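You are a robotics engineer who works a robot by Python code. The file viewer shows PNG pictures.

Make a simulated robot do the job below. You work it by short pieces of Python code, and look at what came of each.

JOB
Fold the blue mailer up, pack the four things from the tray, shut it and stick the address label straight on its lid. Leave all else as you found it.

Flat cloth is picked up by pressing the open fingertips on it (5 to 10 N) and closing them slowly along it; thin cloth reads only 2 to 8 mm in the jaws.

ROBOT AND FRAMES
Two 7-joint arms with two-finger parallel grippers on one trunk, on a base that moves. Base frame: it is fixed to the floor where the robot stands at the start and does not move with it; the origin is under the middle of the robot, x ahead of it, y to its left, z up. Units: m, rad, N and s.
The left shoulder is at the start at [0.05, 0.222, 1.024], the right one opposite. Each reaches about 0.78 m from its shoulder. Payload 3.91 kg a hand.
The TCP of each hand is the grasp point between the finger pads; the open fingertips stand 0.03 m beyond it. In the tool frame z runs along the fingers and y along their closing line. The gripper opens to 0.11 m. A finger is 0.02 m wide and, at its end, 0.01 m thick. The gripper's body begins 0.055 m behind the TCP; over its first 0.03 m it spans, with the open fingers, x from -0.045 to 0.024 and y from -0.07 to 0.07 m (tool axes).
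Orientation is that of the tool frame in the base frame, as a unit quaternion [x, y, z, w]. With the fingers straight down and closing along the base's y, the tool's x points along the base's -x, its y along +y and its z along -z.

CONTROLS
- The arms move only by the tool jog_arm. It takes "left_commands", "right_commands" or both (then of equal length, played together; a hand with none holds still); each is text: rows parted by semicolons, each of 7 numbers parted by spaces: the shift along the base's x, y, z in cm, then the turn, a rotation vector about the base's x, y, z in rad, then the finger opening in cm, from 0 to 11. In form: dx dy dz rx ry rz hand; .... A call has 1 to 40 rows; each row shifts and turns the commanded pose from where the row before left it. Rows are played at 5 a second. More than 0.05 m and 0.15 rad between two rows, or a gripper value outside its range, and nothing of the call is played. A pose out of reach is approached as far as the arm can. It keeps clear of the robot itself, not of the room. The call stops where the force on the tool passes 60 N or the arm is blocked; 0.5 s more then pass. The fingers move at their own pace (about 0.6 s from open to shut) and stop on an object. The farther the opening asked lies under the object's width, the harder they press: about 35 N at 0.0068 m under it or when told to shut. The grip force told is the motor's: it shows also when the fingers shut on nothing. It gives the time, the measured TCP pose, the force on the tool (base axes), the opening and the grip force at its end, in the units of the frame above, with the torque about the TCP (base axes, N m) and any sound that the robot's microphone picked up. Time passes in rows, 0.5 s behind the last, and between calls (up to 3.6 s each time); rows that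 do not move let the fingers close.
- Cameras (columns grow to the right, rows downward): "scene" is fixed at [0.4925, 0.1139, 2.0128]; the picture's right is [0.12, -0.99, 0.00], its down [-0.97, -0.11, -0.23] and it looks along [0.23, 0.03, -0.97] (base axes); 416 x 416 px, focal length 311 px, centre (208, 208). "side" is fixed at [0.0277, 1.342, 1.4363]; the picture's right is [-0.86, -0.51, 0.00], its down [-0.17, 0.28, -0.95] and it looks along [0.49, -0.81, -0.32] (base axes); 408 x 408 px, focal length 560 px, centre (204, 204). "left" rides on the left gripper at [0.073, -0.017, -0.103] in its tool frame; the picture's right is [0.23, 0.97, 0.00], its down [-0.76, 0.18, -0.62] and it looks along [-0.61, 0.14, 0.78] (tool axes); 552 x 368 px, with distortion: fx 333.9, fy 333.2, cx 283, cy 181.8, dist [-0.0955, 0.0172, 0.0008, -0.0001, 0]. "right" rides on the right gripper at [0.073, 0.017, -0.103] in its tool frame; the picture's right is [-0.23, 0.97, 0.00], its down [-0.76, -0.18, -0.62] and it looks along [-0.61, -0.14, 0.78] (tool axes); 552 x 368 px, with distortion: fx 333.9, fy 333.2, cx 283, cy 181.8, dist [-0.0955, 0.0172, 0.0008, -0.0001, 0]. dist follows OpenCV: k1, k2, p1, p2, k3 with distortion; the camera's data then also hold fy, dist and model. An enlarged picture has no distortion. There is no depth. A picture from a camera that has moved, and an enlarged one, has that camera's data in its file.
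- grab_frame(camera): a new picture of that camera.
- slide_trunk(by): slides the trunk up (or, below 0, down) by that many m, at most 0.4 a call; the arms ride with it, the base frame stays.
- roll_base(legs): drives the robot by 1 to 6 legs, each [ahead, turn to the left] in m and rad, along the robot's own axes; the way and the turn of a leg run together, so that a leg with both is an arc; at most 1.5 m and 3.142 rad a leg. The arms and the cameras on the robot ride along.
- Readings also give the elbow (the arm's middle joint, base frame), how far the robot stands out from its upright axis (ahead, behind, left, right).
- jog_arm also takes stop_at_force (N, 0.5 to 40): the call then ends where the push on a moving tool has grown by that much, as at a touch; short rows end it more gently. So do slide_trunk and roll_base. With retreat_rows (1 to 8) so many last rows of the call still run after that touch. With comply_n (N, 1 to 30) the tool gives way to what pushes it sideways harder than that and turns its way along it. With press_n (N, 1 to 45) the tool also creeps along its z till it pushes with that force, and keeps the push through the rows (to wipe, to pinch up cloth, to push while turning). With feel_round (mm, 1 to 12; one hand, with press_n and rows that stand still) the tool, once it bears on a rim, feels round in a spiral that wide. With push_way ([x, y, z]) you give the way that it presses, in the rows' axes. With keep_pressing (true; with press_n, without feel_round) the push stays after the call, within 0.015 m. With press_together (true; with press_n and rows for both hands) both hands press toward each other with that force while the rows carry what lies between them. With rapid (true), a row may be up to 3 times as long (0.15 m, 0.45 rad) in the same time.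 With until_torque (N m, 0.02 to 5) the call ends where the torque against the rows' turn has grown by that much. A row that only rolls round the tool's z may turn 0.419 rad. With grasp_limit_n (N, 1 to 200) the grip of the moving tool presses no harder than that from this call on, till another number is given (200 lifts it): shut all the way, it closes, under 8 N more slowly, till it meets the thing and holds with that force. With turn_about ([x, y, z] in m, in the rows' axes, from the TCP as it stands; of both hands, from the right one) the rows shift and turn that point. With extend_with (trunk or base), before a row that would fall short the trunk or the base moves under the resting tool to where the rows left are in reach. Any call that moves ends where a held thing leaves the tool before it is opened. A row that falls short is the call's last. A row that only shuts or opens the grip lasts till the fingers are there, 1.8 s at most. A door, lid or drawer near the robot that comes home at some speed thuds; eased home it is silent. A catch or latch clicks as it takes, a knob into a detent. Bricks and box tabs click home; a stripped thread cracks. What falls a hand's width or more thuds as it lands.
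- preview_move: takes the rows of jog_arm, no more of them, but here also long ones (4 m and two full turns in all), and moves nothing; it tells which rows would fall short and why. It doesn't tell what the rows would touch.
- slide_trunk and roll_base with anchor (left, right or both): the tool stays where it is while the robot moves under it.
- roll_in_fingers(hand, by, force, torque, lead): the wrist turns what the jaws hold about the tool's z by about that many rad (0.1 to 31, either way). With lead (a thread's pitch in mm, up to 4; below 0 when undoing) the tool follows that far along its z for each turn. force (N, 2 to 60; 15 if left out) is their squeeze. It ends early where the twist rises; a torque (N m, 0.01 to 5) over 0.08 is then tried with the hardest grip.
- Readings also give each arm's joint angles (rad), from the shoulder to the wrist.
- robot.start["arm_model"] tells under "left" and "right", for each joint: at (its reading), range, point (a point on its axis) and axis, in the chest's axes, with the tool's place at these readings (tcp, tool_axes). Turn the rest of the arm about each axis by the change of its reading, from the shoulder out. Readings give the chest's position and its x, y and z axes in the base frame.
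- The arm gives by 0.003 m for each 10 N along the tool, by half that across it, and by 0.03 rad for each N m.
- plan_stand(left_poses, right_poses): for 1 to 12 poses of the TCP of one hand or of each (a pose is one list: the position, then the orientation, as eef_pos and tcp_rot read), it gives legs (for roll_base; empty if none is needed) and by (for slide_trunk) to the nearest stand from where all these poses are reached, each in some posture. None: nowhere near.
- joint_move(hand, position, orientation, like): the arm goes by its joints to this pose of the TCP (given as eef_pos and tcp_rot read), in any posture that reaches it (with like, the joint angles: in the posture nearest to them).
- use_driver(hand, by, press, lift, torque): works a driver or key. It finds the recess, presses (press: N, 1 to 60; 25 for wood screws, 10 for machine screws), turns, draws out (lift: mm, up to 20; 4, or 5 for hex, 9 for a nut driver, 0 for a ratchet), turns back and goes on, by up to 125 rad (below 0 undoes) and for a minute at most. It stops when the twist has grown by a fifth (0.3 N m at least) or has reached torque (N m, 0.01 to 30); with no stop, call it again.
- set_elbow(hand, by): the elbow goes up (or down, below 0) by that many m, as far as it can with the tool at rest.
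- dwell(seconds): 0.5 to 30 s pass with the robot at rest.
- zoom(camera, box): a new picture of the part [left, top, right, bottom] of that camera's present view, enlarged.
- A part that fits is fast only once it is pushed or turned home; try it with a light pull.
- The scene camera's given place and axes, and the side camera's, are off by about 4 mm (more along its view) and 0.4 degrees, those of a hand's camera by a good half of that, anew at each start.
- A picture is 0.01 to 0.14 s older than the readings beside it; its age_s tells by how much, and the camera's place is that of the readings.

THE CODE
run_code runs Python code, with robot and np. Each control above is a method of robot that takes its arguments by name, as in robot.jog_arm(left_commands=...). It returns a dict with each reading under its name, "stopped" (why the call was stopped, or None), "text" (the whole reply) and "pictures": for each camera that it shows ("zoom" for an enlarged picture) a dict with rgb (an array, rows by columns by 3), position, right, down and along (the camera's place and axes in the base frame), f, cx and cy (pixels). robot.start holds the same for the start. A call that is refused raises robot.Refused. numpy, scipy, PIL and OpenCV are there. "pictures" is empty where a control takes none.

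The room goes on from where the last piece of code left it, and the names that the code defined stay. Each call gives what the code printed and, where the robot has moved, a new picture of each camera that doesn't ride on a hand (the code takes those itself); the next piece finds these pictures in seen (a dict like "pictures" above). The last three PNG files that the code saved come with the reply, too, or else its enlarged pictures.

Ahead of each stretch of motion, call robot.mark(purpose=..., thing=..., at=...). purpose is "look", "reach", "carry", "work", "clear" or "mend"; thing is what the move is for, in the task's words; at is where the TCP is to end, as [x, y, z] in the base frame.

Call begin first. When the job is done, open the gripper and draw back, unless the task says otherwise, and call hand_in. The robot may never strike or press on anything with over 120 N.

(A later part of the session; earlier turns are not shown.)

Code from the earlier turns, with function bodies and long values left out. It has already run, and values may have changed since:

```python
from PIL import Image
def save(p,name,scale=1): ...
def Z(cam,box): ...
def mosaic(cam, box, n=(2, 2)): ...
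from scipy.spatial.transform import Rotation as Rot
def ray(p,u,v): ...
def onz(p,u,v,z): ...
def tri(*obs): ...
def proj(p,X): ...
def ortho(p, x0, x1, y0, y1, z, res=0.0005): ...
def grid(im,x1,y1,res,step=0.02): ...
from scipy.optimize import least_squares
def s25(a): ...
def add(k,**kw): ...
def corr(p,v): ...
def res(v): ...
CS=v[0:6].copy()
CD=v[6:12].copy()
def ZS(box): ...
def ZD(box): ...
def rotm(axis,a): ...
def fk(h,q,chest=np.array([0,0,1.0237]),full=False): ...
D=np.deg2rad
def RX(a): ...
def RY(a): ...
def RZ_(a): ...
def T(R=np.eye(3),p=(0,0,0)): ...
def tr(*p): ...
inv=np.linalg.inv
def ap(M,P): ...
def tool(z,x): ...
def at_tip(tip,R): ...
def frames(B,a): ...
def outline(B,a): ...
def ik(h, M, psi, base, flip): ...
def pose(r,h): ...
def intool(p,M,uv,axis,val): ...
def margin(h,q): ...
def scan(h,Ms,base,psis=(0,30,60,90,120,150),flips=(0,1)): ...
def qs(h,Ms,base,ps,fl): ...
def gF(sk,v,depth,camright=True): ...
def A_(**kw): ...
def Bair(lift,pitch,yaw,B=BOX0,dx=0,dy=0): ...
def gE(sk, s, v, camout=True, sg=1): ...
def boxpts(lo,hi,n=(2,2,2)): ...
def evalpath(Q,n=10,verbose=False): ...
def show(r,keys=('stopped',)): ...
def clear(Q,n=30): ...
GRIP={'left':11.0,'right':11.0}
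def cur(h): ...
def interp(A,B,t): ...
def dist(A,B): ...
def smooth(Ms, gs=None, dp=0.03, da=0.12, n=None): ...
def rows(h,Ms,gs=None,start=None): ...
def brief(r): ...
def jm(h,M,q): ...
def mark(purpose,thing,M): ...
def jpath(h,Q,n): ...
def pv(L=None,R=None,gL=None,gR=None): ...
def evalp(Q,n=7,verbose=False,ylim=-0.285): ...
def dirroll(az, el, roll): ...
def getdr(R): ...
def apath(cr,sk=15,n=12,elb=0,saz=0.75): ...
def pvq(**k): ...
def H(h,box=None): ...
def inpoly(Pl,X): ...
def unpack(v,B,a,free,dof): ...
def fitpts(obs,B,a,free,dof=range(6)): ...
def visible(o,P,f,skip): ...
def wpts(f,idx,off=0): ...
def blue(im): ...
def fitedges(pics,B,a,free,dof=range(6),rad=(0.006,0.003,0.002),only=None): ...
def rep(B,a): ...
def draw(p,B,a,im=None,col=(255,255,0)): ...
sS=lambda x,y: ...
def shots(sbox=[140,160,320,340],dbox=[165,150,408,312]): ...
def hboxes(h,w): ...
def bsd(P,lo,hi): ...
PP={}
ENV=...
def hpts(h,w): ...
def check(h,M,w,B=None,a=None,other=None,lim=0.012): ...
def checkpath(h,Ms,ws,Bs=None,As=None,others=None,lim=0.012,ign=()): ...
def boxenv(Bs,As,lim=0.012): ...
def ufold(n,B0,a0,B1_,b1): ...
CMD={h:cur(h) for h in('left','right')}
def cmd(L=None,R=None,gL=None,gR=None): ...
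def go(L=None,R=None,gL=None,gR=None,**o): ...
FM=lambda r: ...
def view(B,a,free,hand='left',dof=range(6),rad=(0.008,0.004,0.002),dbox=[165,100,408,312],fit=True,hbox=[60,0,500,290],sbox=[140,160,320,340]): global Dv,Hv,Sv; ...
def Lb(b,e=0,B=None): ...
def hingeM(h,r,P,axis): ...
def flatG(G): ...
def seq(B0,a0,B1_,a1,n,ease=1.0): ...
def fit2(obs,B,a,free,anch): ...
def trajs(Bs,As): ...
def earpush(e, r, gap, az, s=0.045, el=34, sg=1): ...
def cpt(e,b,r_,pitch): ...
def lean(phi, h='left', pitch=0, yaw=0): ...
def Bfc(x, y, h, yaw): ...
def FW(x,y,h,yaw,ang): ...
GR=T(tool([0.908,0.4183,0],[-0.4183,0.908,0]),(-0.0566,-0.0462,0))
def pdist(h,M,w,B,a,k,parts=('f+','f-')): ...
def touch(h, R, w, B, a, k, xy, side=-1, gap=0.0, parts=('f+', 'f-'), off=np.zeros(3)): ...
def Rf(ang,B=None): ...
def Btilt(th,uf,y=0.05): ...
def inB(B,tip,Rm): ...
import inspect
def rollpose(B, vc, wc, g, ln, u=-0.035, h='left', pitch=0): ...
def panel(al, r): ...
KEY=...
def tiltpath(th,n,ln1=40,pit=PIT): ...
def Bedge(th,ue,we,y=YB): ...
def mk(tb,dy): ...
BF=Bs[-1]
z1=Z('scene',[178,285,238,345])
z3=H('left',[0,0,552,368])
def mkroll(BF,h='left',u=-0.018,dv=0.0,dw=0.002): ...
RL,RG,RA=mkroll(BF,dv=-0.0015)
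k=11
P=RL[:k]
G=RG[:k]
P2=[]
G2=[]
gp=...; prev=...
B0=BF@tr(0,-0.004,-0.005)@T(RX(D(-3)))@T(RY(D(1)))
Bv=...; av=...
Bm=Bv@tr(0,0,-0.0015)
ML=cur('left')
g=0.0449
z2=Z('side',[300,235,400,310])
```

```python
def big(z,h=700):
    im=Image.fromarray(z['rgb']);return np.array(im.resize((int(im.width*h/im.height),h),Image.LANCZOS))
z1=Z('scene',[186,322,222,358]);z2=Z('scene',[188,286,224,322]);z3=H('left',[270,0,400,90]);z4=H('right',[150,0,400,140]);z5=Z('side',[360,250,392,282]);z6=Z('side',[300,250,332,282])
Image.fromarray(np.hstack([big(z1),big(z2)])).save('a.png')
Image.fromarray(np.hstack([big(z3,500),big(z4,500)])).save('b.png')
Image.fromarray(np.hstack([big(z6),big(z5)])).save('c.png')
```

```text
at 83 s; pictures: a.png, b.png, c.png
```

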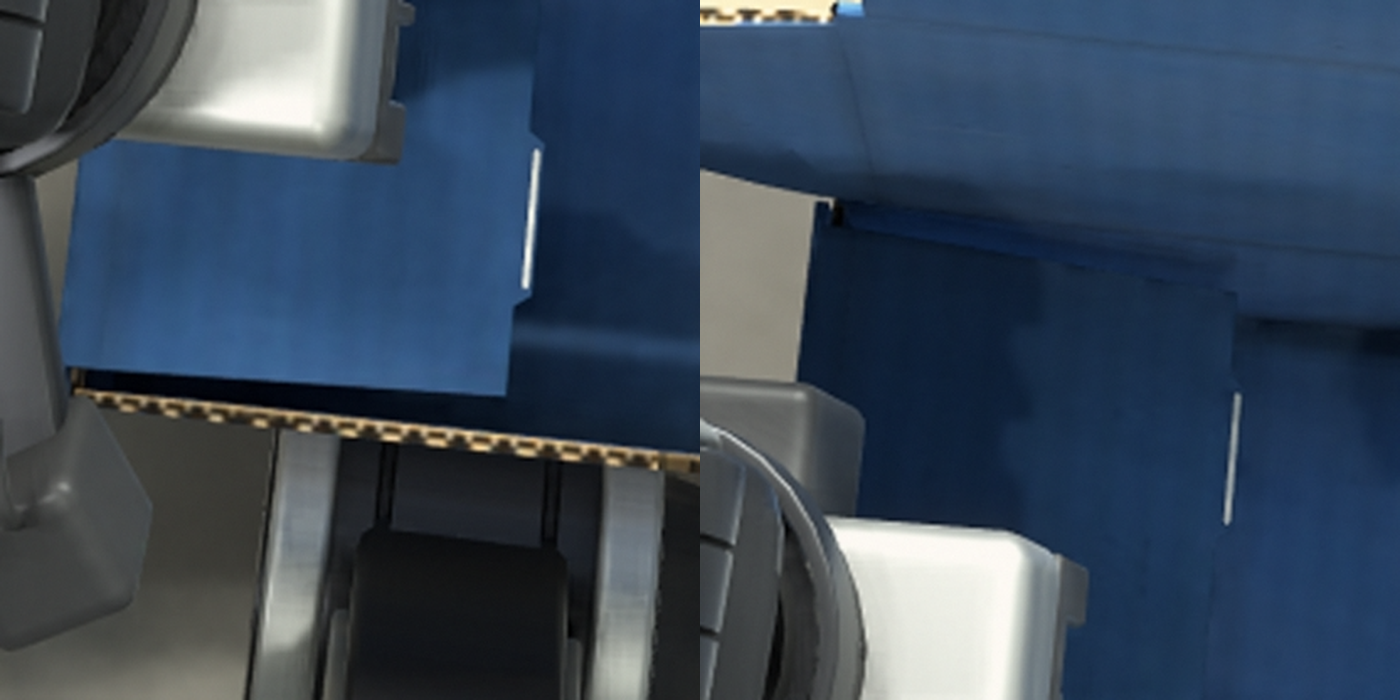

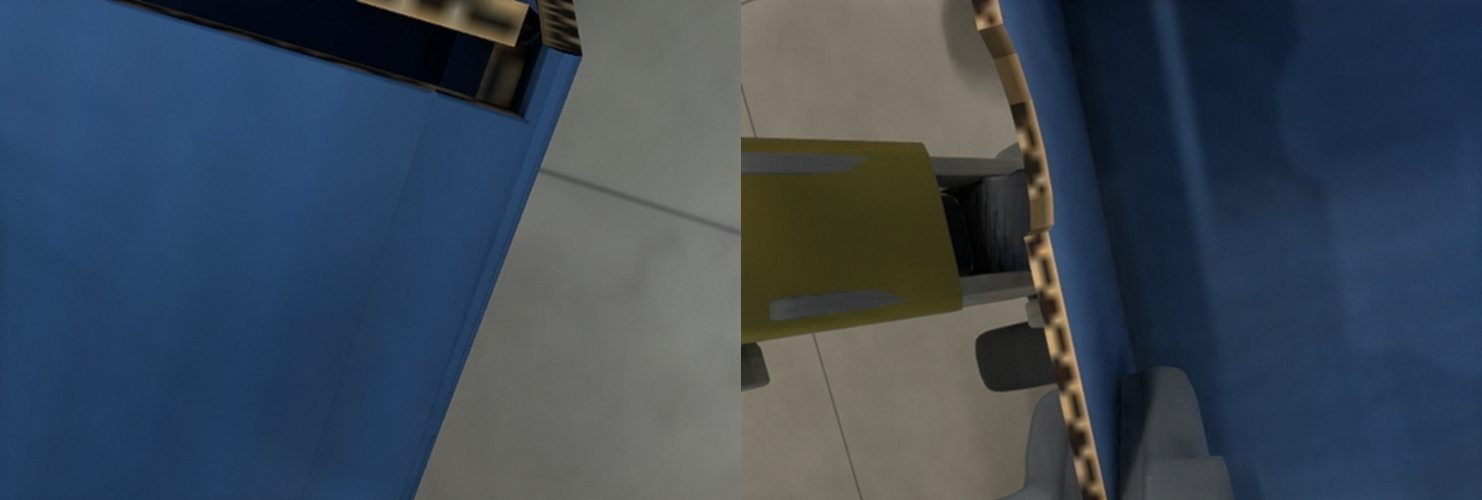

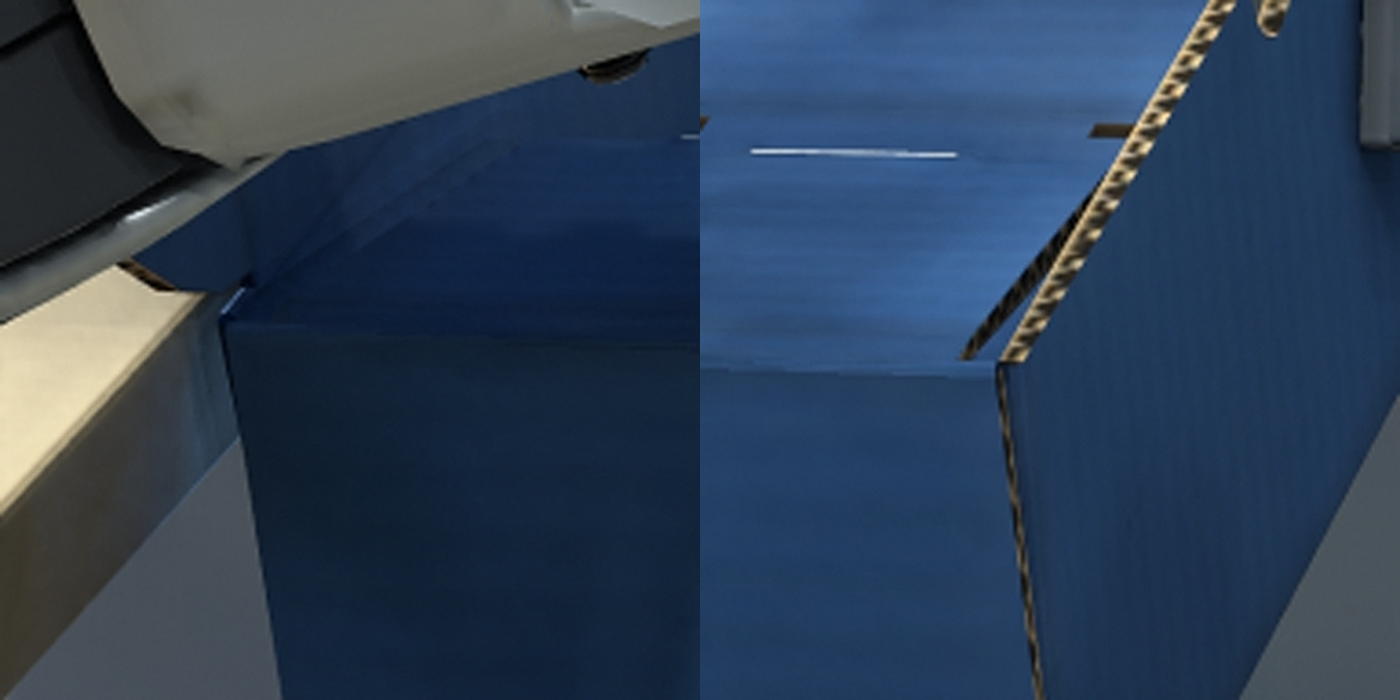

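```python
zs=corr(Z('side',[300,235,400,310]),CD);s_=zs['rgb'].shape[1]/1200
z1=corr(Z('scene',[186,322,222,358]),CS);z2=corr(Z('scene',[188,286,224,322]),CS);k1=z1['rgb'].shape[1]/700
zb=corr(Z('scene',[150,210,330,390]),CS);kb=zb['rgb'].shape[1]/816
obs=[(zs,(0.0755,0.1173,0.0735),np.array((122,378))*s_),(zs,(-0.0755,0.1173,0.0735),np.array((885,402))*s_),(zs,(-0.0755,0.1165,-0.0012),np.array((922,663))*s_),(zs,(0.0755,0.1165,-0.0012),np.array((180,632))*s_),
 (z1,(-0.0715,0.1173,0.0742),np.array((62,368))*k1),(z2,(0.0755,0.1173,0.0735),np.array((115,203))*k1),
 (zb,(0.068,-0.2667,0.0015),np.array((683,469))*kb),(zb,(-0.068,-0.2667,0.0015),np.array((685,657))*kb)]
def resB(v):
    B=BF@T(Rot.from_rotvec(v[3:]).as_matrix(),v[:3]);o=[]
    for p,X,uv in obs:
        Xw=ap(B,X);d=(Xw-p['position'])@p['along'];o.append((proj(p,Xw)[0]-uv)*d/p['f']*1000)
    return np.concatenate(o)
s=least_squares(resB,np.zeros(6),x_scale=0.01);print(s.x[:3]*1000,np.degrees(s.x[3:]),s.fun.round(1))
Bm=BF@T(Rot.from_rotvec(s.x[3:]).as_matrix(),s.x[:3])
Bv,av=view(Bm@tr(0,0,0.001),A_(F=89,B=89,eBL=90,eFL=90,oL=90,bL=97,iL=2),['F','B'],rad=(0.003,0.002),dbox=[208,130,408,330],sbox=[150,210,330,390],hbox=[0,0,552,368])
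for B in(Bm,Bv@tr(0,0,-0.0015)):
    print('edge',ap(inv(B),(0.4428,0.05,0.858)),ap(inv(B),(0.441,0.155,0.858)))
    print('tips',ap(inv(B),ap(ML,(0,-g/2,0.03))),ap(inv(B),ap(ML,(0,g/2,0.03))))
    print(inv(frames(B,A_(F=88))['F'])@cur('right'))
print(GR)
```

```text
[-7.6294 -8.5228 27.7502] [-1.8959  0.4136 -0.7839] [-0.3 -8.2 -0.6 -9.1  0.9  9.9 -1.2  9.2 -2.8  2.8  1.  -2.1  1.7 -0.6  1.9  0.2]
edges [100, 69, 19] med mm 0.65
box [0.354  0.0368 0.84  ] rpy [-1.42 11.74  0.43] {'F': 88.9, 'B': 89.2, 'eFL': 90.0, 'eBL': 90.0, 'oL': 90.0, 'bL': 97.0, 'iL': 2.0}
edge [0.0844 0.0135 0.0363] [0.0829 0.1184 0.0398]
tips [-0.0095  0.0788  0.0355] [-0.01    0.1227  0.0264]
[[-0.424   0.0084  0.9056 -0.0264]
 [ 0.9056  0.0127  0.4239 -0.0455]
 [-0.0079  0.9999 -0.0129  0.0041]
 [ 0.      0.      0.      1.    ]]
edge [0.0834 0.0117 0.0375] [0.0824 0.1167 0.0399]
tips [-0.0102  0.0774  0.0355] [-0.0105  0.1213  0.0259]
[[-0.4146  0.0027  0.91   -0.0273]
 [ 0.91    0.0083  0.4146 -0.0466]
 [-0.0064  1.     -0.0059  0.0029]
 [ 0.      0.      0.      1.    ]]
[[-0.4184  0.      0.9083 -0.0566]
 [ 0.9083 -0.      0.4184 -0.0462]
 [ 0.      1.      0.      0.    ]
 [ 0.      0.      0.      1.    ]]
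at 83 s; pictures: a.png, b.png
```

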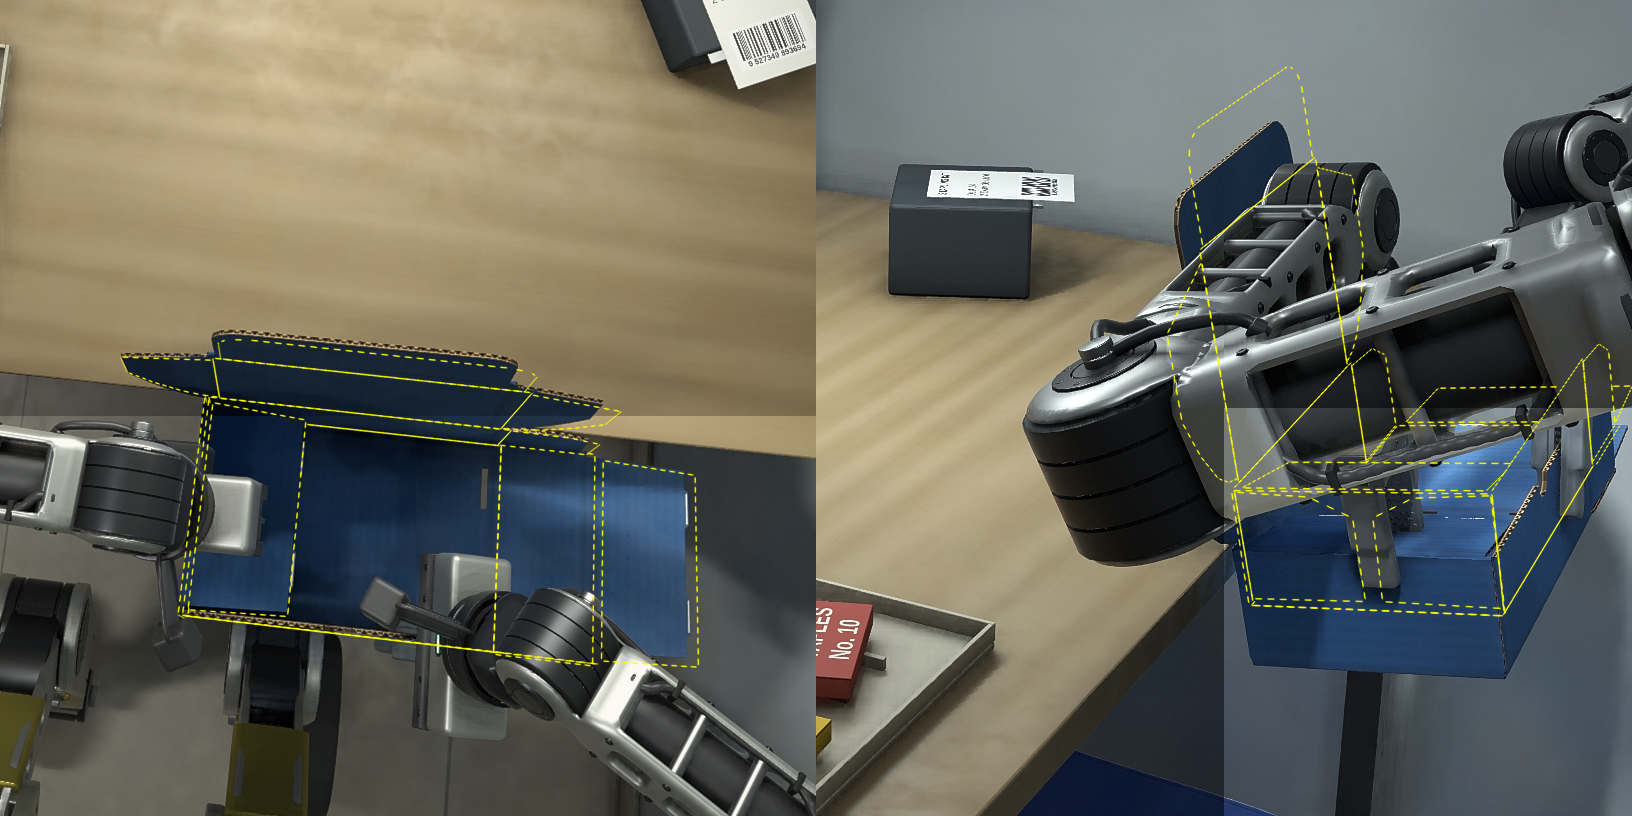

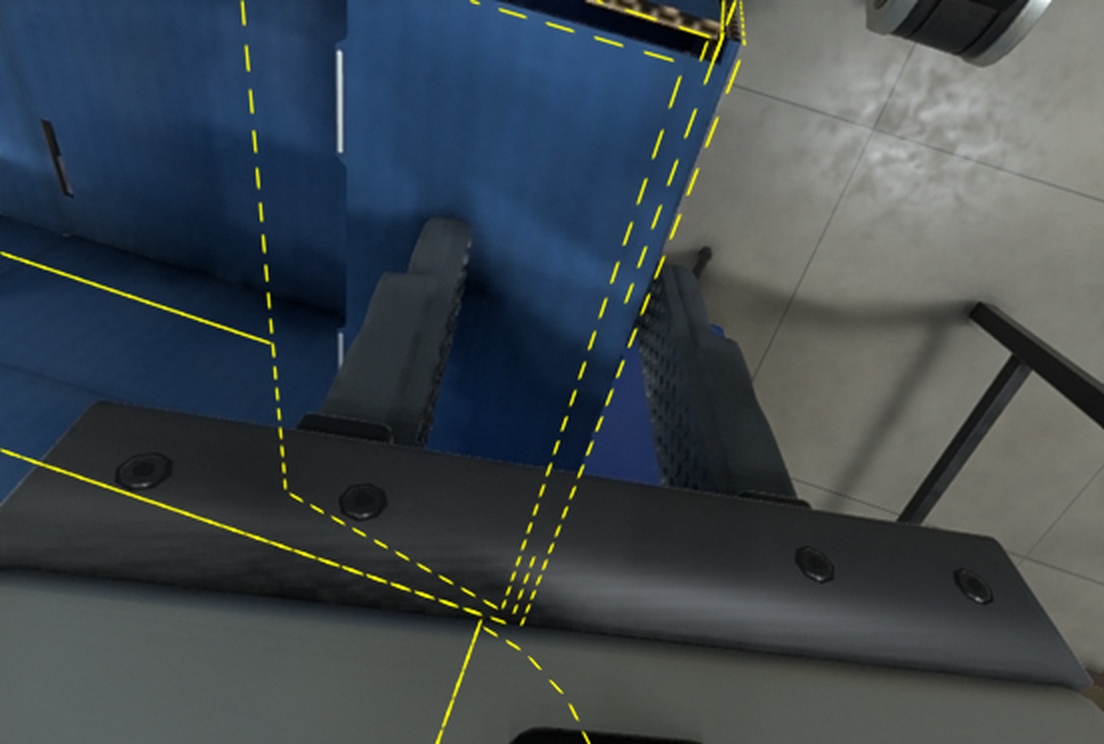

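```python
print(zs['rgb'].shape,z1['rgb'].shape,zb['rgb'].shape)
s_=np.array([zs['rgb'].shape[1]/1200,zs['rgb'].shape[0]/900])
obs[:4]=[(zs,(0.0755,0.1173,0.0735),np.array((122,378))*s_),(zs,(-0.0755,0.1173,0.0735),np.array((885,402))*s_),(zs,(-0.0755,0.1165,-0.0012),np.array((922,663))*s_),(zs,(0.0755,0.1165,-0.0012),np.array((180,632))*s_)]
s=least_squares(resB,np.zeros(6),x_scale=0.01);print(s.x[:3]*1000,np.degrees(s.x[3:]),s.fun.round(1))
Bm=BF@T(Rot.from_rotvec(s.x[3:]).as_matrix(),s.x[:3])
Bv,av=view(Bm@tr(0,0,0.001),A_(F=89,B=89,eBL=90,eFL=90,oL=90,bL=97,iL=2),['F','B'],rad=(0.003,0.002),dbox=[208,130,408,330],sbox=[150,210,330,390],hbox=[0,0,552,368])
for B in(Bm,Bv@tr(0,0,-0.0015)):
    print('edge',ap(inv(B),(0.4428,0.05,0.858)),ap(inv(B),(0.441,0.155,0.858)))
    print('tips',ap(inv(B),ap(ML,(0,-g/2,0.03))),ap(inv(B),ap(ML,(0,g/2,0.03))))
    print(inv(frames(B,A_(F=88))['F'])@cur('right'))
```

```text
(408, 408, 3) (416, 416, 3) (416, 416, 3)
[ -4.709  -11.728   -2.1056] [-5.1843  0.299  -1.1839] [ 0.7  0.8 -1.   0.6  1.4  0.1  1.  -1.9 -2.2 -0.5  2.2 -0.3  0.1 -0.  -0.8 -1.2]
edges [74, 191, 28] med mm 0.56
box [0.3489 0.0325 0.8086] rpy [-5.45 11.02 -0.55] {'F': 91.0, 'B': 87.6, 'eFL': 90.0, 'eBL': 90.0, 'oL': 90.0, 'bL': 97.0, 'iL': 2.0}
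edge [0.0813 0.0124 0.0669] [0.079  0.117  0.0763]
tips [-0.0131  0.077   0.07  ] [-0.014   0.1214  0.0634]
[[-0.4754  0.0097  0.8797 -0.054 ]
 [ 0.8797  0.0184  0.4752 -0.047 ]
 [-0.0116  0.9998 -0.0173  0.0023]
 [ 0.      0.      0.      1.    ]]
edge [0.0826 0.012  0.0693] [0.0798 0.1166 0.0788]
tips [-0.0122  0.0761  0.0728] [-0.0133  0.1205  0.0662]
[[-0.4752  0.0131  0.8798 -0.057 ]
 [ 0.8797  0.0239  0.4748 -0.0482]
 [-0.0148  0.9996 -0.0229  0.004 ]
 [ 0.      0.      0.      1.    ]]
at 83 s; pictures: a.png, b.png
```

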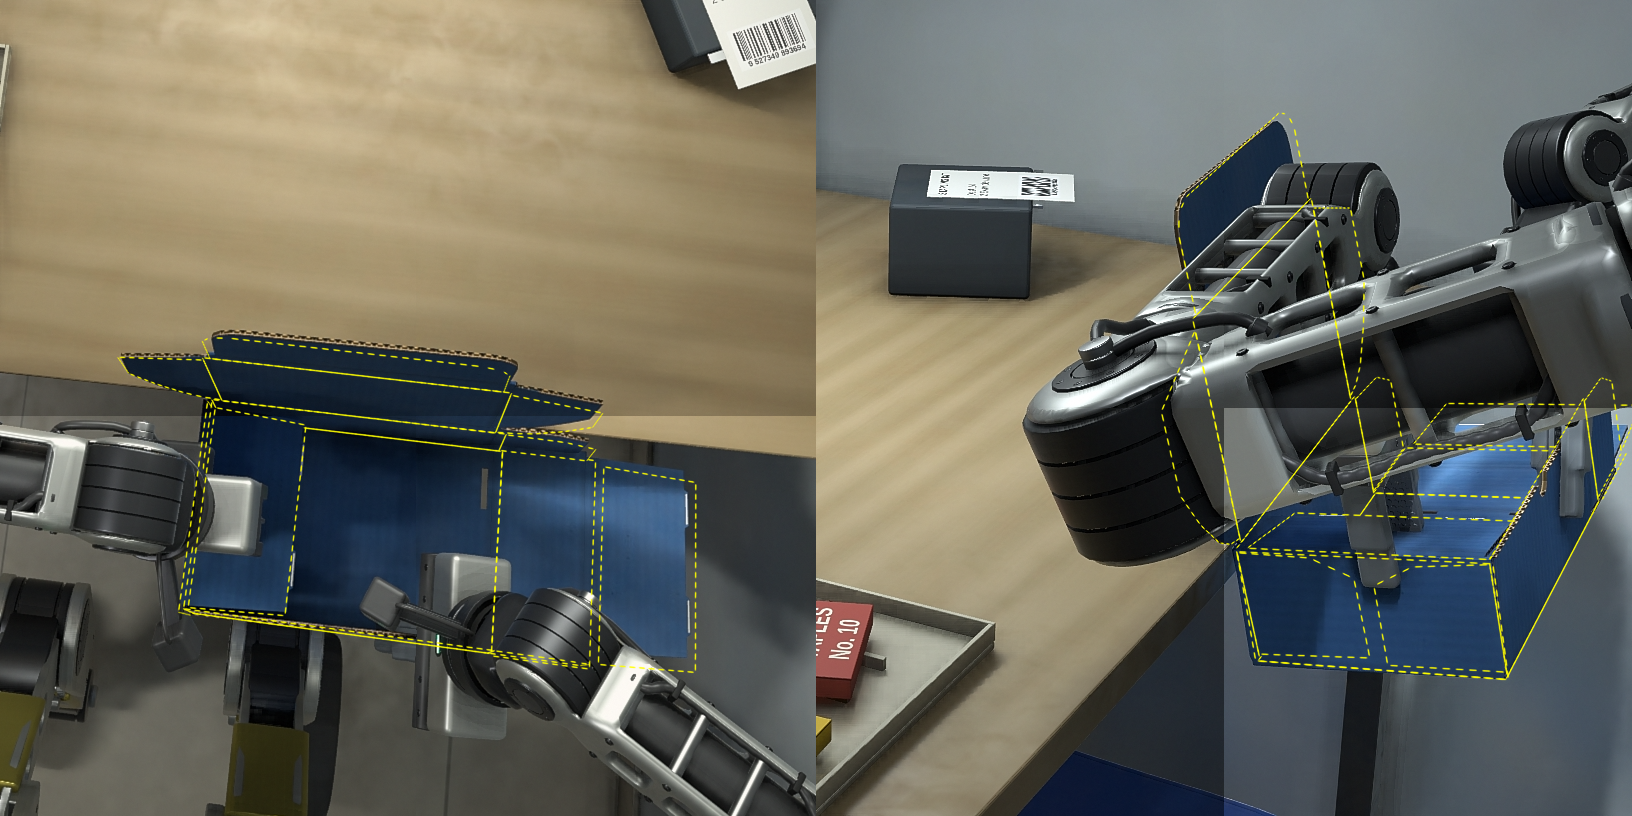

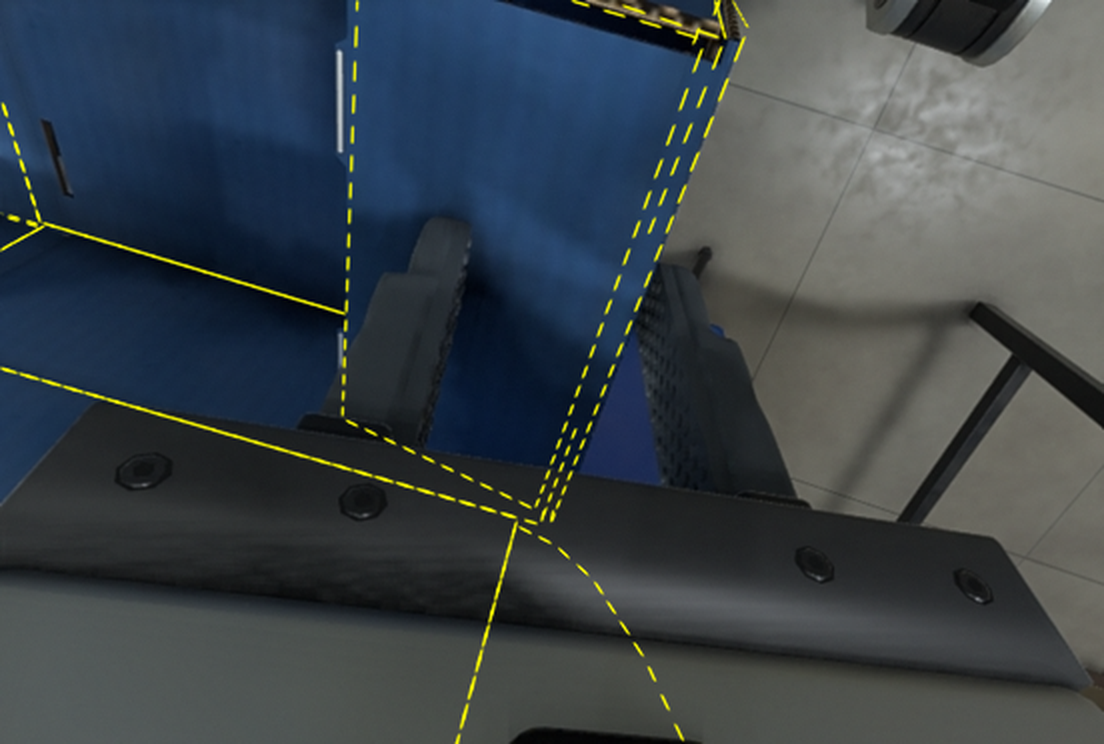

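```python
kb=0.5
obs[6:]=[(zb,(0.068,-0.2667,0.0015),np.array((683,469))*kb),(zb,(-0.068,-0.2667,0.0015),np.array((685,657))*kb)]
s=least_squares(resB,np.zeros(6),x_scale=0.01);print(s.x[:3]*1000,np.degrees(s.x[3:]),s.fun.round(1))
Bm=BF@T(Rot.from_rotvec(s.x[3:]).as_matrix(),s.x[:3])
Bv,av=view(Bm@tr(0,0,0.001),A_(F=89,B=89,eBL=90,eFL=90,oL=90,bL=97,iL=2),['F','B'],rad=(0.003,0.002),dbox=[208,130,408,330],sbox=[150,210,330,390],hbox=[0,0,552,368])
for B in(Bm,Bv@tr(0,0,-0.0015)):
    print('edge',ap(inv(B),(0.4428,0.05,0.858)),ap(inv(B),(0.441,0.155,0.858)))
    print('tips',ap(inv(B),ap(ML,(0,-g/2,0.03))),ap(inv(B),ap(ML,(0,g/2,0.03))))
    print(inv(frames(B,A_(F=88))['F'])@cur('right'))
```

```text
[-2.3281 -7.6012 -8.5926] [-1.624   0.0749  0.0397] [ 0.4  0.2 -0.2 -0.8  0.7  0.9 -1.1 -0.2 -0.7  0.2  0.4 -0.2 -0.5  0.8  0.9 -0.7]
edges [173, 215, 32] med mm 0.54
box [0.3521 0.0345 0.8006] rpy [-2.29 10.56  0.8 ] {'F': 90.4, 'B': 88.2, 'eFL': 90.0, 'eBL': 90.0, 'oL': 90.0, 'bL': 97.0, 'iL': 2.0}
edge [0.0794 0.0105 0.072 ] [0.0795 0.1155 0.075 ]
tips [-0.0135  0.0771  0.0715] [-0.0135  0.121   0.0622]
[[-0.4192  0.0145  0.9078 -0.0636]
 [ 0.9078 -0.0015  0.4193 -0.0463]
 [ 0.0074  0.9999 -0.0125 -0.0004]
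 [ 0.      0.      0.      1.    ]]
edge [0.0789 0.0113 0.0751] [0.0785 0.1162 0.0792]
tips [-0.0144  0.0776  0.0761] [-0.0146  0.1216  0.0673]
[[-0.4293  0.0234  0.9029 -0.0674]
 [ 0.9031  0.0022  0.4293 -0.046 ]
 [ 0.008   0.9997 -0.0221 -0.0007]
 [ 0.      0.      0.      1.    ]]
at 83 s; pictures: a.png, b.png
```

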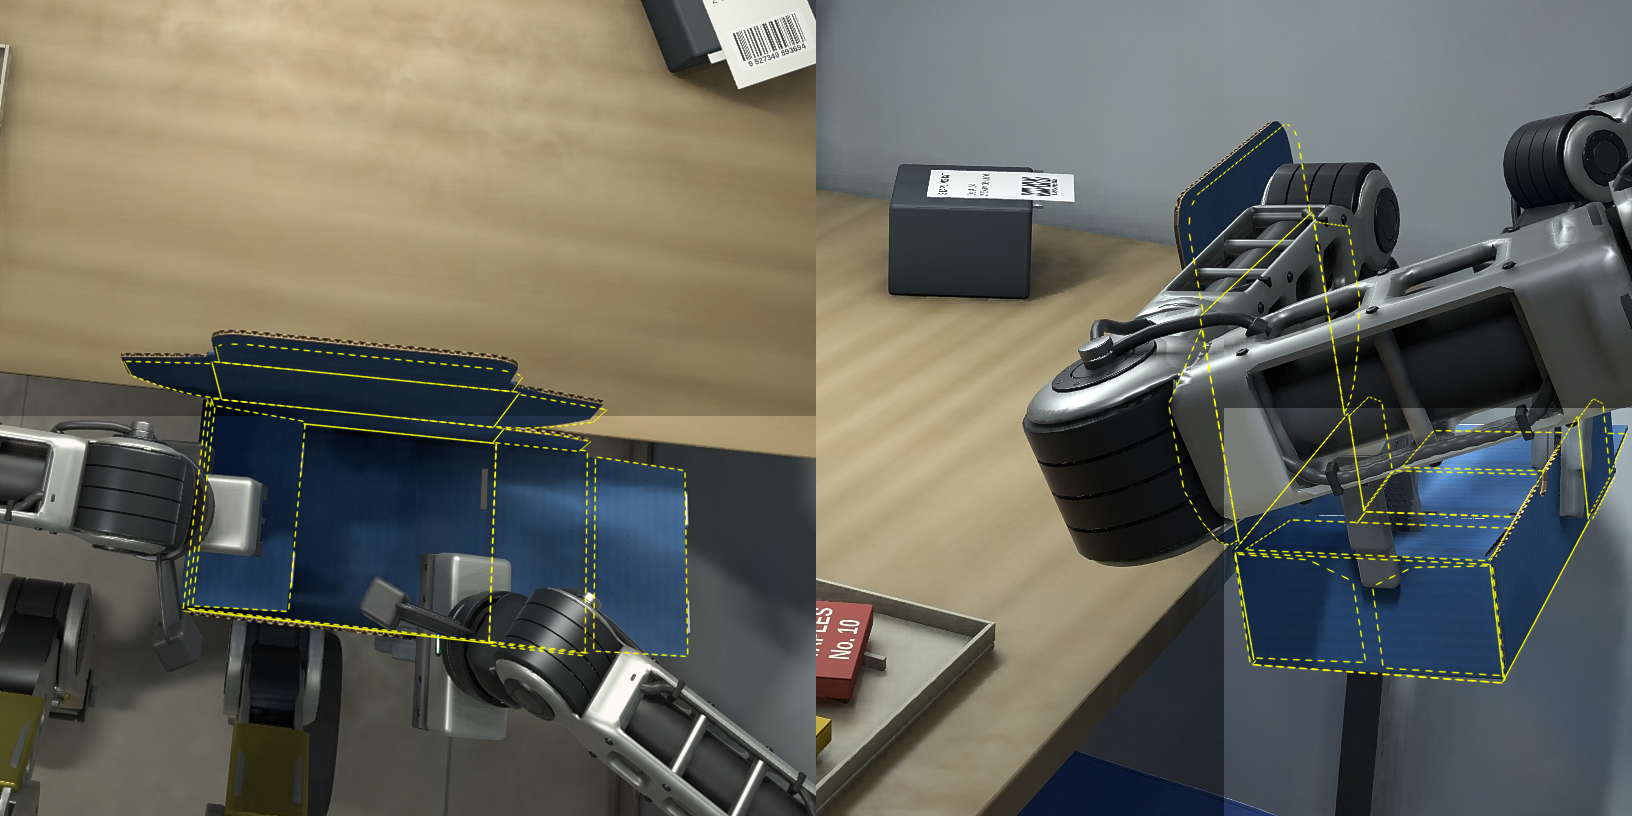

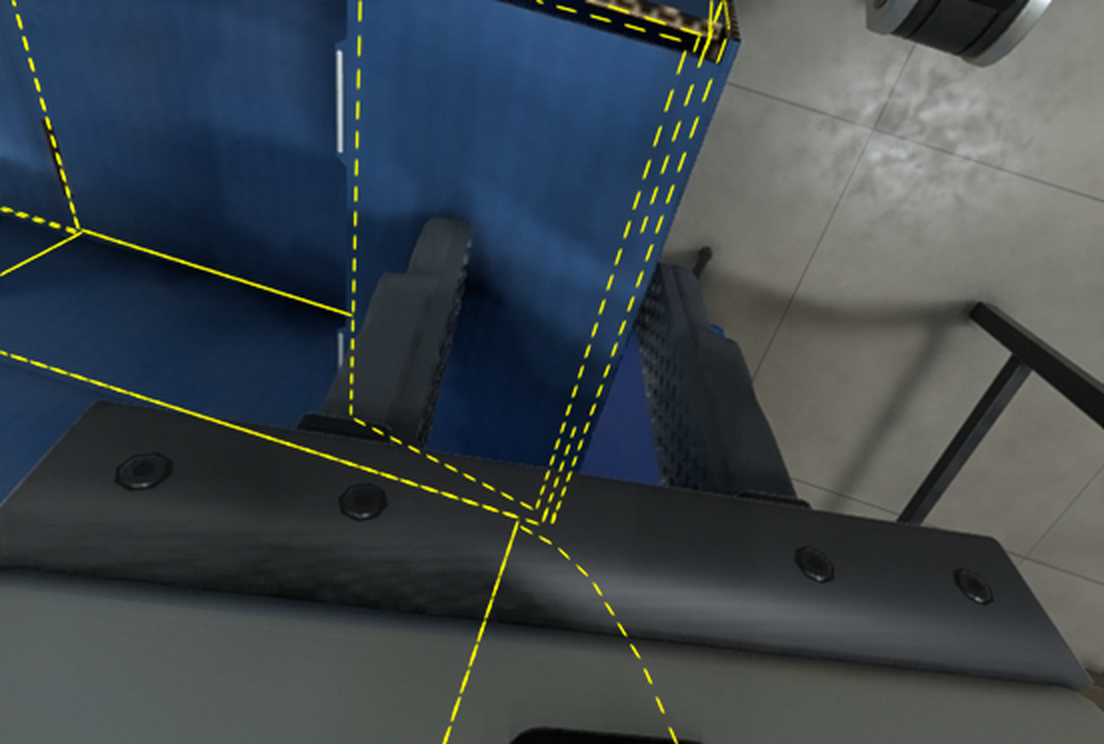

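```python
def boxfromR(F=89,M=None):return (cur('right') if M is None else M)@inv(GR)@inv(frames(np.eye(4),A_(F=F))['F'])
Bk=boxfromR(88.5);rep(Bk,A_())
print('tips',ap(inv(Bk),ap(ML,(0,-g/2,0.03))),ap(inv(Bk),ap(ML,(0,g/2,0.03))))
print('edge',ap(inv(Bk),(0.4428,0.05,0.858)),ap(inv(Bk),(0.441,0.155,0.858)))
print(CMD['left'][:3,3],ML[:3,3],GRIP)
GL=inv(Bk)@ML;GRb=inv(Bk)@cur('right');print(GL)
YT=0.17;UT=-0.028
BT2=Bedge(0,UT,-0.0015,YT);print(BT2)
K=[Bk,Bedge(-10,0.081,0.04,0.045),Bedge(-8,0.083,0.008,0.06),Bedge(-5,0.072,-0.012,0.085),Bedge(-2,0.03,-0.016,0.125),Bedge(0,-0.015,-0.012,0.16),Bedge(0,UT,-0.005,YT),BT2]
Bs=smooth(K,dp=0.022,da=0.1);n=len(Bs);print(n)
Ls=[B@GL for B in Bs];Rs=[B@GRb for B in Bs]
aa=A_(F=89,B=86,eBL=90,eFL=90,oL=90,bL=97,iL=2)
for B,M,N in zip(Bs,Ls,Rs):print(M[:3,3],N[:3,3],boxenv(B,aa) if True else '')
checkpath('left',Ls,4.5,None,None,[('right',M,0.0025) for M in Rs]);checkpath('right',Rs,0.25)
ok=pv(L=Ls,R=Rs,gL=[4.49]*n,gR=[0]*n)
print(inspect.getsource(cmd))
```

```text
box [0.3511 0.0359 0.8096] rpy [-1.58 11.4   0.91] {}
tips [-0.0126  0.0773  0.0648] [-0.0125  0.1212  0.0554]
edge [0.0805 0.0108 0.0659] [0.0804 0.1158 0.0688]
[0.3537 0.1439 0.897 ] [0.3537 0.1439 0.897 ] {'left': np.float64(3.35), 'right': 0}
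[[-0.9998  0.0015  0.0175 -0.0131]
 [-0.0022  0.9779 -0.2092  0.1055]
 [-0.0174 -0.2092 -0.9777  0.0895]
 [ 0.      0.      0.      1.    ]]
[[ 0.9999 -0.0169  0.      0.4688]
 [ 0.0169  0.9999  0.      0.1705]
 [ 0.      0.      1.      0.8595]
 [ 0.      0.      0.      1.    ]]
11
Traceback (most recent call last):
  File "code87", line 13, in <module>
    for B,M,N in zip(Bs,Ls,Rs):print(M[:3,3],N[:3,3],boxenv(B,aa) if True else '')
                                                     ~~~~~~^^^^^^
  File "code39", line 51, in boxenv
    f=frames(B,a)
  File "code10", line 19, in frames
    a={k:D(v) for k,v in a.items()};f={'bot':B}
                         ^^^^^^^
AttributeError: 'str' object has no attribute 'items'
at 83 s; pictures: none, as the robot has not moved
```

```python
def boxclear(B,a,lim=0.01):
    f=frames(B,a);o={}
    for k in PP:
        P=ap(f[k],PP[k])
        for e,(E,lo,hi) in ENV.items():
            d=bsd(ap(inv(E),P),lo,hi).min()-0.0015
            if d<lim:o[k+':'+e]=round(d*1000,1)
    return o
for B,M,N in zip(Bs,Ls,Rs):print(M[:3,3],N[:3,3],boxclear(B,aa))
checkpath('left',Ls,4.5,None,None,[('right',M,0.0025) for M in Rs]);checkpath('right',Rs,0.25)
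ok=pv(L=Ls,R=Rs,gL=[4.0]*n,gR=[0]*n)
```

```text
[0.3567 0.1479 0.9185] [ 0.2921 -0.005   0.898 ] {'B:table': np.float64(-1.1), 'eBL:table': np.float64(2.1), 'oL:table': np.float64(3.8), 'eBR:table': np.float64(-2.4)}
[0.357  0.1555 0.9385] [0.2928 0.0027 0.9158] {'bot:table': np.float64(6.8), 'B:table': np.float64(1.8), 'eBL:table': np.float64(5.6), 'oL:table': np.float64(5.8), 'eBR:table': np.float64(0.7), 'oR:table': np.float64(4.1), 'bR:table': np.float64(7.9), 'iR:table': np.float64(7.9)}
[0.3572 0.1664 0.9543] [0.2936 0.0136 0.93  ] {'bot:table': np.float64(4.2), 'B:table': np.float64(3.3), 'eBL:table': np.float64(7.0), 'oL:table': np.float64(6.1), 'eBR:table': np.float64(2.4), 'oR:table': np.float64(1.4), 'bR:table': np.float64(5.3), 'iR:table': np.float64(5.3)}
[0.362  0.1832 0.9653] [0.2992 0.0304 0.9388] {'bot:table': np.float64(8.1), 'B:table': np.float64(8.1), 'oL:table': np.float64(8.0), 'oR:table': np.float64(8.0), 'bR:table': np.float64(8.4), 'iR:table': np.float64(8.4)}
[0.3708 0.1988 0.9664] [0.3087 0.0461 0.9383] {}
[0.3838 0.2134 0.9658] [0.3222 0.0607 0.9365] {}
[0.398  0.2274 0.9651] [0.3369 0.0746 0.9346] {}
[0.4122 0.2408 0.964 ] [0.3516 0.0881 0.9327] {}
[0.4272 0.2537 0.9622] [0.367  0.1009 0.9301] {}
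[0.4418 0.2661 0.9593] [0.3819 0.1133 0.9264] {}
[0.4539 0.2757 0.949 ] [0.3941 0.123  0.9161] {'bot:table': np.float64(0.0), 'B:table': np.float64(0.0), 'eBL:table': np.float64(3.0), 'eFL:table': np.float64(3.9), 'oL:table': np.float64(0.0), 'eBR:table': np.float64(3.0), 'oR:table': np.float64(0.0), 'bR:table': np.float64(0.0), 'iR:table': np.float64(0.0)}
 clearance left (mm,row): {}
 clearance right (mm,row): {}
preview: right hand would fall short: row 4 (row 4: joint 4 at its end (1 is at the shoulder); short by 0.017 m and 0.035 rad; the last pose is in reach with the trunk moved by 0.05 m; with extend_with the robot looks for a place from which the rows are in reach)
at 83 s; pictures: scene, side
```

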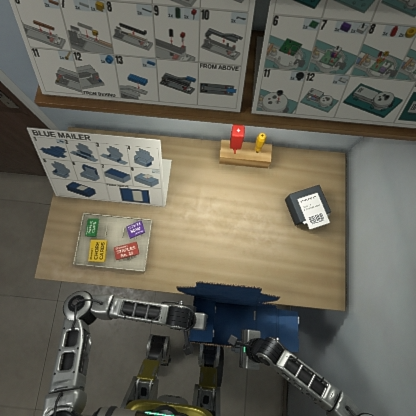

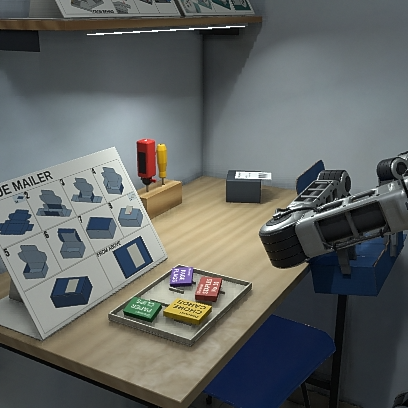

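```python
K=[Bk,Bedge(-11,0.083,0.04,0.038),Bedge(-11,0.084,0.008,0.038),Bedge(-10,0.072,-0.016,0.042),Bedge(-7,0.03,-0.021,0.065),Bedge(-3,-0.01,-0.018,0.115),Bedge(0,UT,-0.011,YT-0.008),BT2]
Bs=smooth(K,dp=0.022,da=0.1);n=len(Bs);print(n)
GL2=tr(0,-0.001,0)@GL
Ls=[B@GL2 for B in Bs];Rs=[B@GRb for B in Bs]
for B,M,N in zip(Bs,Ls,Rs):print(M[:3,3],N[:3,3],{k:float(v) for k,v in boxclear(B,aa,0.006).items()})
checkpath('left',Ls,4.5,None,None,[('right',M,0.0025) for M in Rs]);checkpath('right',Rs,0.25)
ok=pv(L=Ls,R=Rs,gL=[4.0]*n,gR=[0]*n)
```

```text
12
[0.3559 0.1414 0.9207] [ 0.291  -0.0106  0.901 ] {'B:table': 0.7, 'eBL:table': 4.0, 'oL:table': 5.7, 'eBR:table': -0.7}
[0.3586 0.1411 0.9428] [ 0.2937 -0.0107  0.9224] {'B:table': 3.4, 'eBR:table': 2.4}
[0.3639 0.1416 0.9633] [ 0.299  -0.0102  0.9426] {'bot:table': 3.2, 'B:table': 3.2, 'oL:table': 5.5, 'eBR:table': 3.3, 'oR:table': 0.5, 'bR:table': 4.4, 'iR:table': 4.4}
[0.3772 0.146  0.9766] [ 0.3126 -0.0058  0.9549] {}
[0.3937 0.1551 0.9753] [0.3297 0.0033 0.952 ] {}
[0.4102 0.1678 0.9731] [0.3468 0.016  0.9482] {}
[0.4228 0.1824 0.9709] [0.3599 0.0306 0.9444] {}
[0.4337 0.1999 0.9684] [0.3715 0.0481 0.9404] {}
[0.4421 0.2185 0.9656] [0.3806 0.0667 0.9361] {}
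[0.4493 0.2388 0.9634] [0.3885 0.0871 0.9325] {}
[0.4541 0.2595 0.9605] [0.3939 0.1078 0.9282] {}
[0.4539 0.2747 0.949 ] [0.3941 0.123  0.9161] {'bot:table': -0.0, 'B:table': -0.0, 'eBL:table': 3.0, 'eFL:table': 3.9, 'oL:table': -0.0, 'eBR:table': 3.0, 'oR:table': -0.0, 'bR:table': -0.0, 'iR:table': -0.0}
 clearance left (mm,row): {}
 clearance right (mm,row): {}
preview: every row is in reach
at 83 s; pictures: scene, side
```

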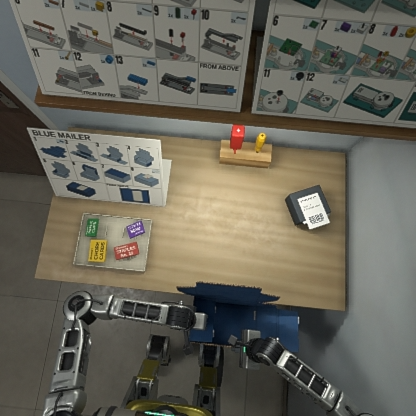

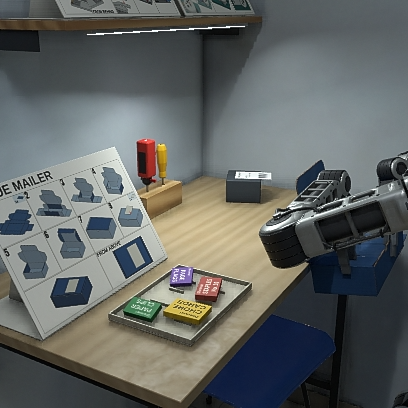

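```python
K=[Bk,Bedge(-11.5,0.084,0.04,0.036),Bedge(-12,0.086,0.0,0.034),Bedge(-12,0.074,-0.023,0.036),Bedge(-8,0.03,-0.027,0.06),Bedge(-3,-0.01,-0.02,0.115),Bedge(0,UT,-0.011,YT-0.008),BT2]
Bs=smooth(K,dp=0.022,da=0.1);n=len(Bs);print(n)
Bs=Bs[:-1]+[Bedge(0,UT,-0.005,YT-0.002),BT2];n=len(Bs)
Ls=[B@GL2 for B in Bs];Rs=[B@GRb for B in Bs]
for B,M,N in zip(Bs,Ls,Rs):print(M[:3,3],N[:3,3],{k:float(v) for k,v in boxclear(B,aa,0.006).items()})
assert pv(L=Ls,R=Rs,gL=[4.0]*n,gR=[0]*n)
mark('carry','blue mailer',Rs[-1])
r=go(L=Ls,R=Rs,gL=[4.0]*n,gR=[0]*n)
Bv,av=view(BT2@tr(0,0,0.0015),A_(F=89,B=87,eBL=90,eFL=90,oL=90,bL=97,iL=2),['B'],rad=(0.004,0.003,0.002),dbox=[190,120,408,338],sbox=[120,180,300,360],hbox=[0,0,552,368])
```

```text
13
[0.3555 0.1398 0.9202] [ 0.2905 -0.0122  0.9012] {'B:table': 1.1, 'eBL:table': 4.7, 'eBR:table': -0.1}
[0.3579 0.1381 0.9419] [ 0.2927 -0.0137  0.9223] {'B:table': 4.6, 'eBR:table': 3.4}
[0.3619 0.1372 0.9625] [ 0.2966 -0.0146  0.9432] {'eBR:table': 5.5, 'oR:table': 4.5}
[0.3725 0.1382 0.9821] [ 0.3072 -0.0136  0.9629] {}
[0.3873 0.1426 0.9855] [ 0.3224 -0.0092  0.9652] {}
[0.4037 0.1538 0.9822] [0.3394 0.002  0.9599] {}
[0.417  0.1672 0.9786] [0.3534 0.0154 0.9543] {}
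[0.4273 0.183  0.975 ] [0.3644 0.0312 0.9489] {}
[0.4359 0.2012 0.9712] [0.3737 0.0494 0.9434] {}
[0.4427 0.2199 0.9674] [0.3812 0.0681 0.9378] {}
[0.4496 0.24   0.9645] [0.3888 0.0882 0.9335] {}
[0.4541 0.2599 0.9609] [0.394  0.1082 0.9285] {}
[0.4539 0.2727 0.9525] [0.3941 0.121  0.9196] {'bot:table': 3.5, 'B:table': 3.5, 'oL:table': 3.5, 'oR:table': 3.5, 'bR:table': 3.5, 'iR:table': 3.5}
[0.4539 0.2747 0.949 ] [0.3941 0.123  0.9161] {'bot:table': -0.0, 'B:table': -0.0, 'eBL:table': 3.0, 'eFL:table': 3.9, 'oL:table': -0.0, 'eBR:table': 3.0, 'oR:table': -0.0, 'bR:table': -0.0, 'iR:table': -0.0}
preview: every row is in reach
t 86.7 stopped None chest [0.0597, 0.1915, 1.1811]
  left [0.454, 0.2738, 0.952] F [-1.3, 4.9, 5.1] M [0.06, 0.03, -0.03] w 0.04 gf 1.3 q [1.208, 0.653, -1.293, 1.969, 1.375, -1.518, 1.274] el [0.3453, 0.5791, 1.097]
  right [0.3936, 0.1198, 0.9186] F [-0.9, -9.5, 8.1] M [0.32, -0.07, -0.2] w 0.0024 gf 35.2 q [0.902, 0.787, -1.175, 2.203, 1.234, -1.316, 2.838] el [0.2917, -0.2289, 1.0472]
  >> left joints allow a turn about the tool's z of: [4.189, -1.745]
  >> right joints allow a turn about the tool's z of: [0.175, -5.934]
   err left [ 0.1 -0.9  3. ] mm 0.007 rad
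   err right [-0.5 -3.2  2.5] mm 0.013 rad
edges [163, 219, 55] med mm 0.4
box [0.469  0.1702 0.8601] rpy [ 0.27 -0.88  0.29] {'F': 89.0, 'B': 85.9, 'eFL': 90.0, 'eBL': 90.0, 'oL': 90.0, 'bL': 97.0, 'iL': 2.0}
at 87 s; pictures: scene, side, a.png, b.png
```

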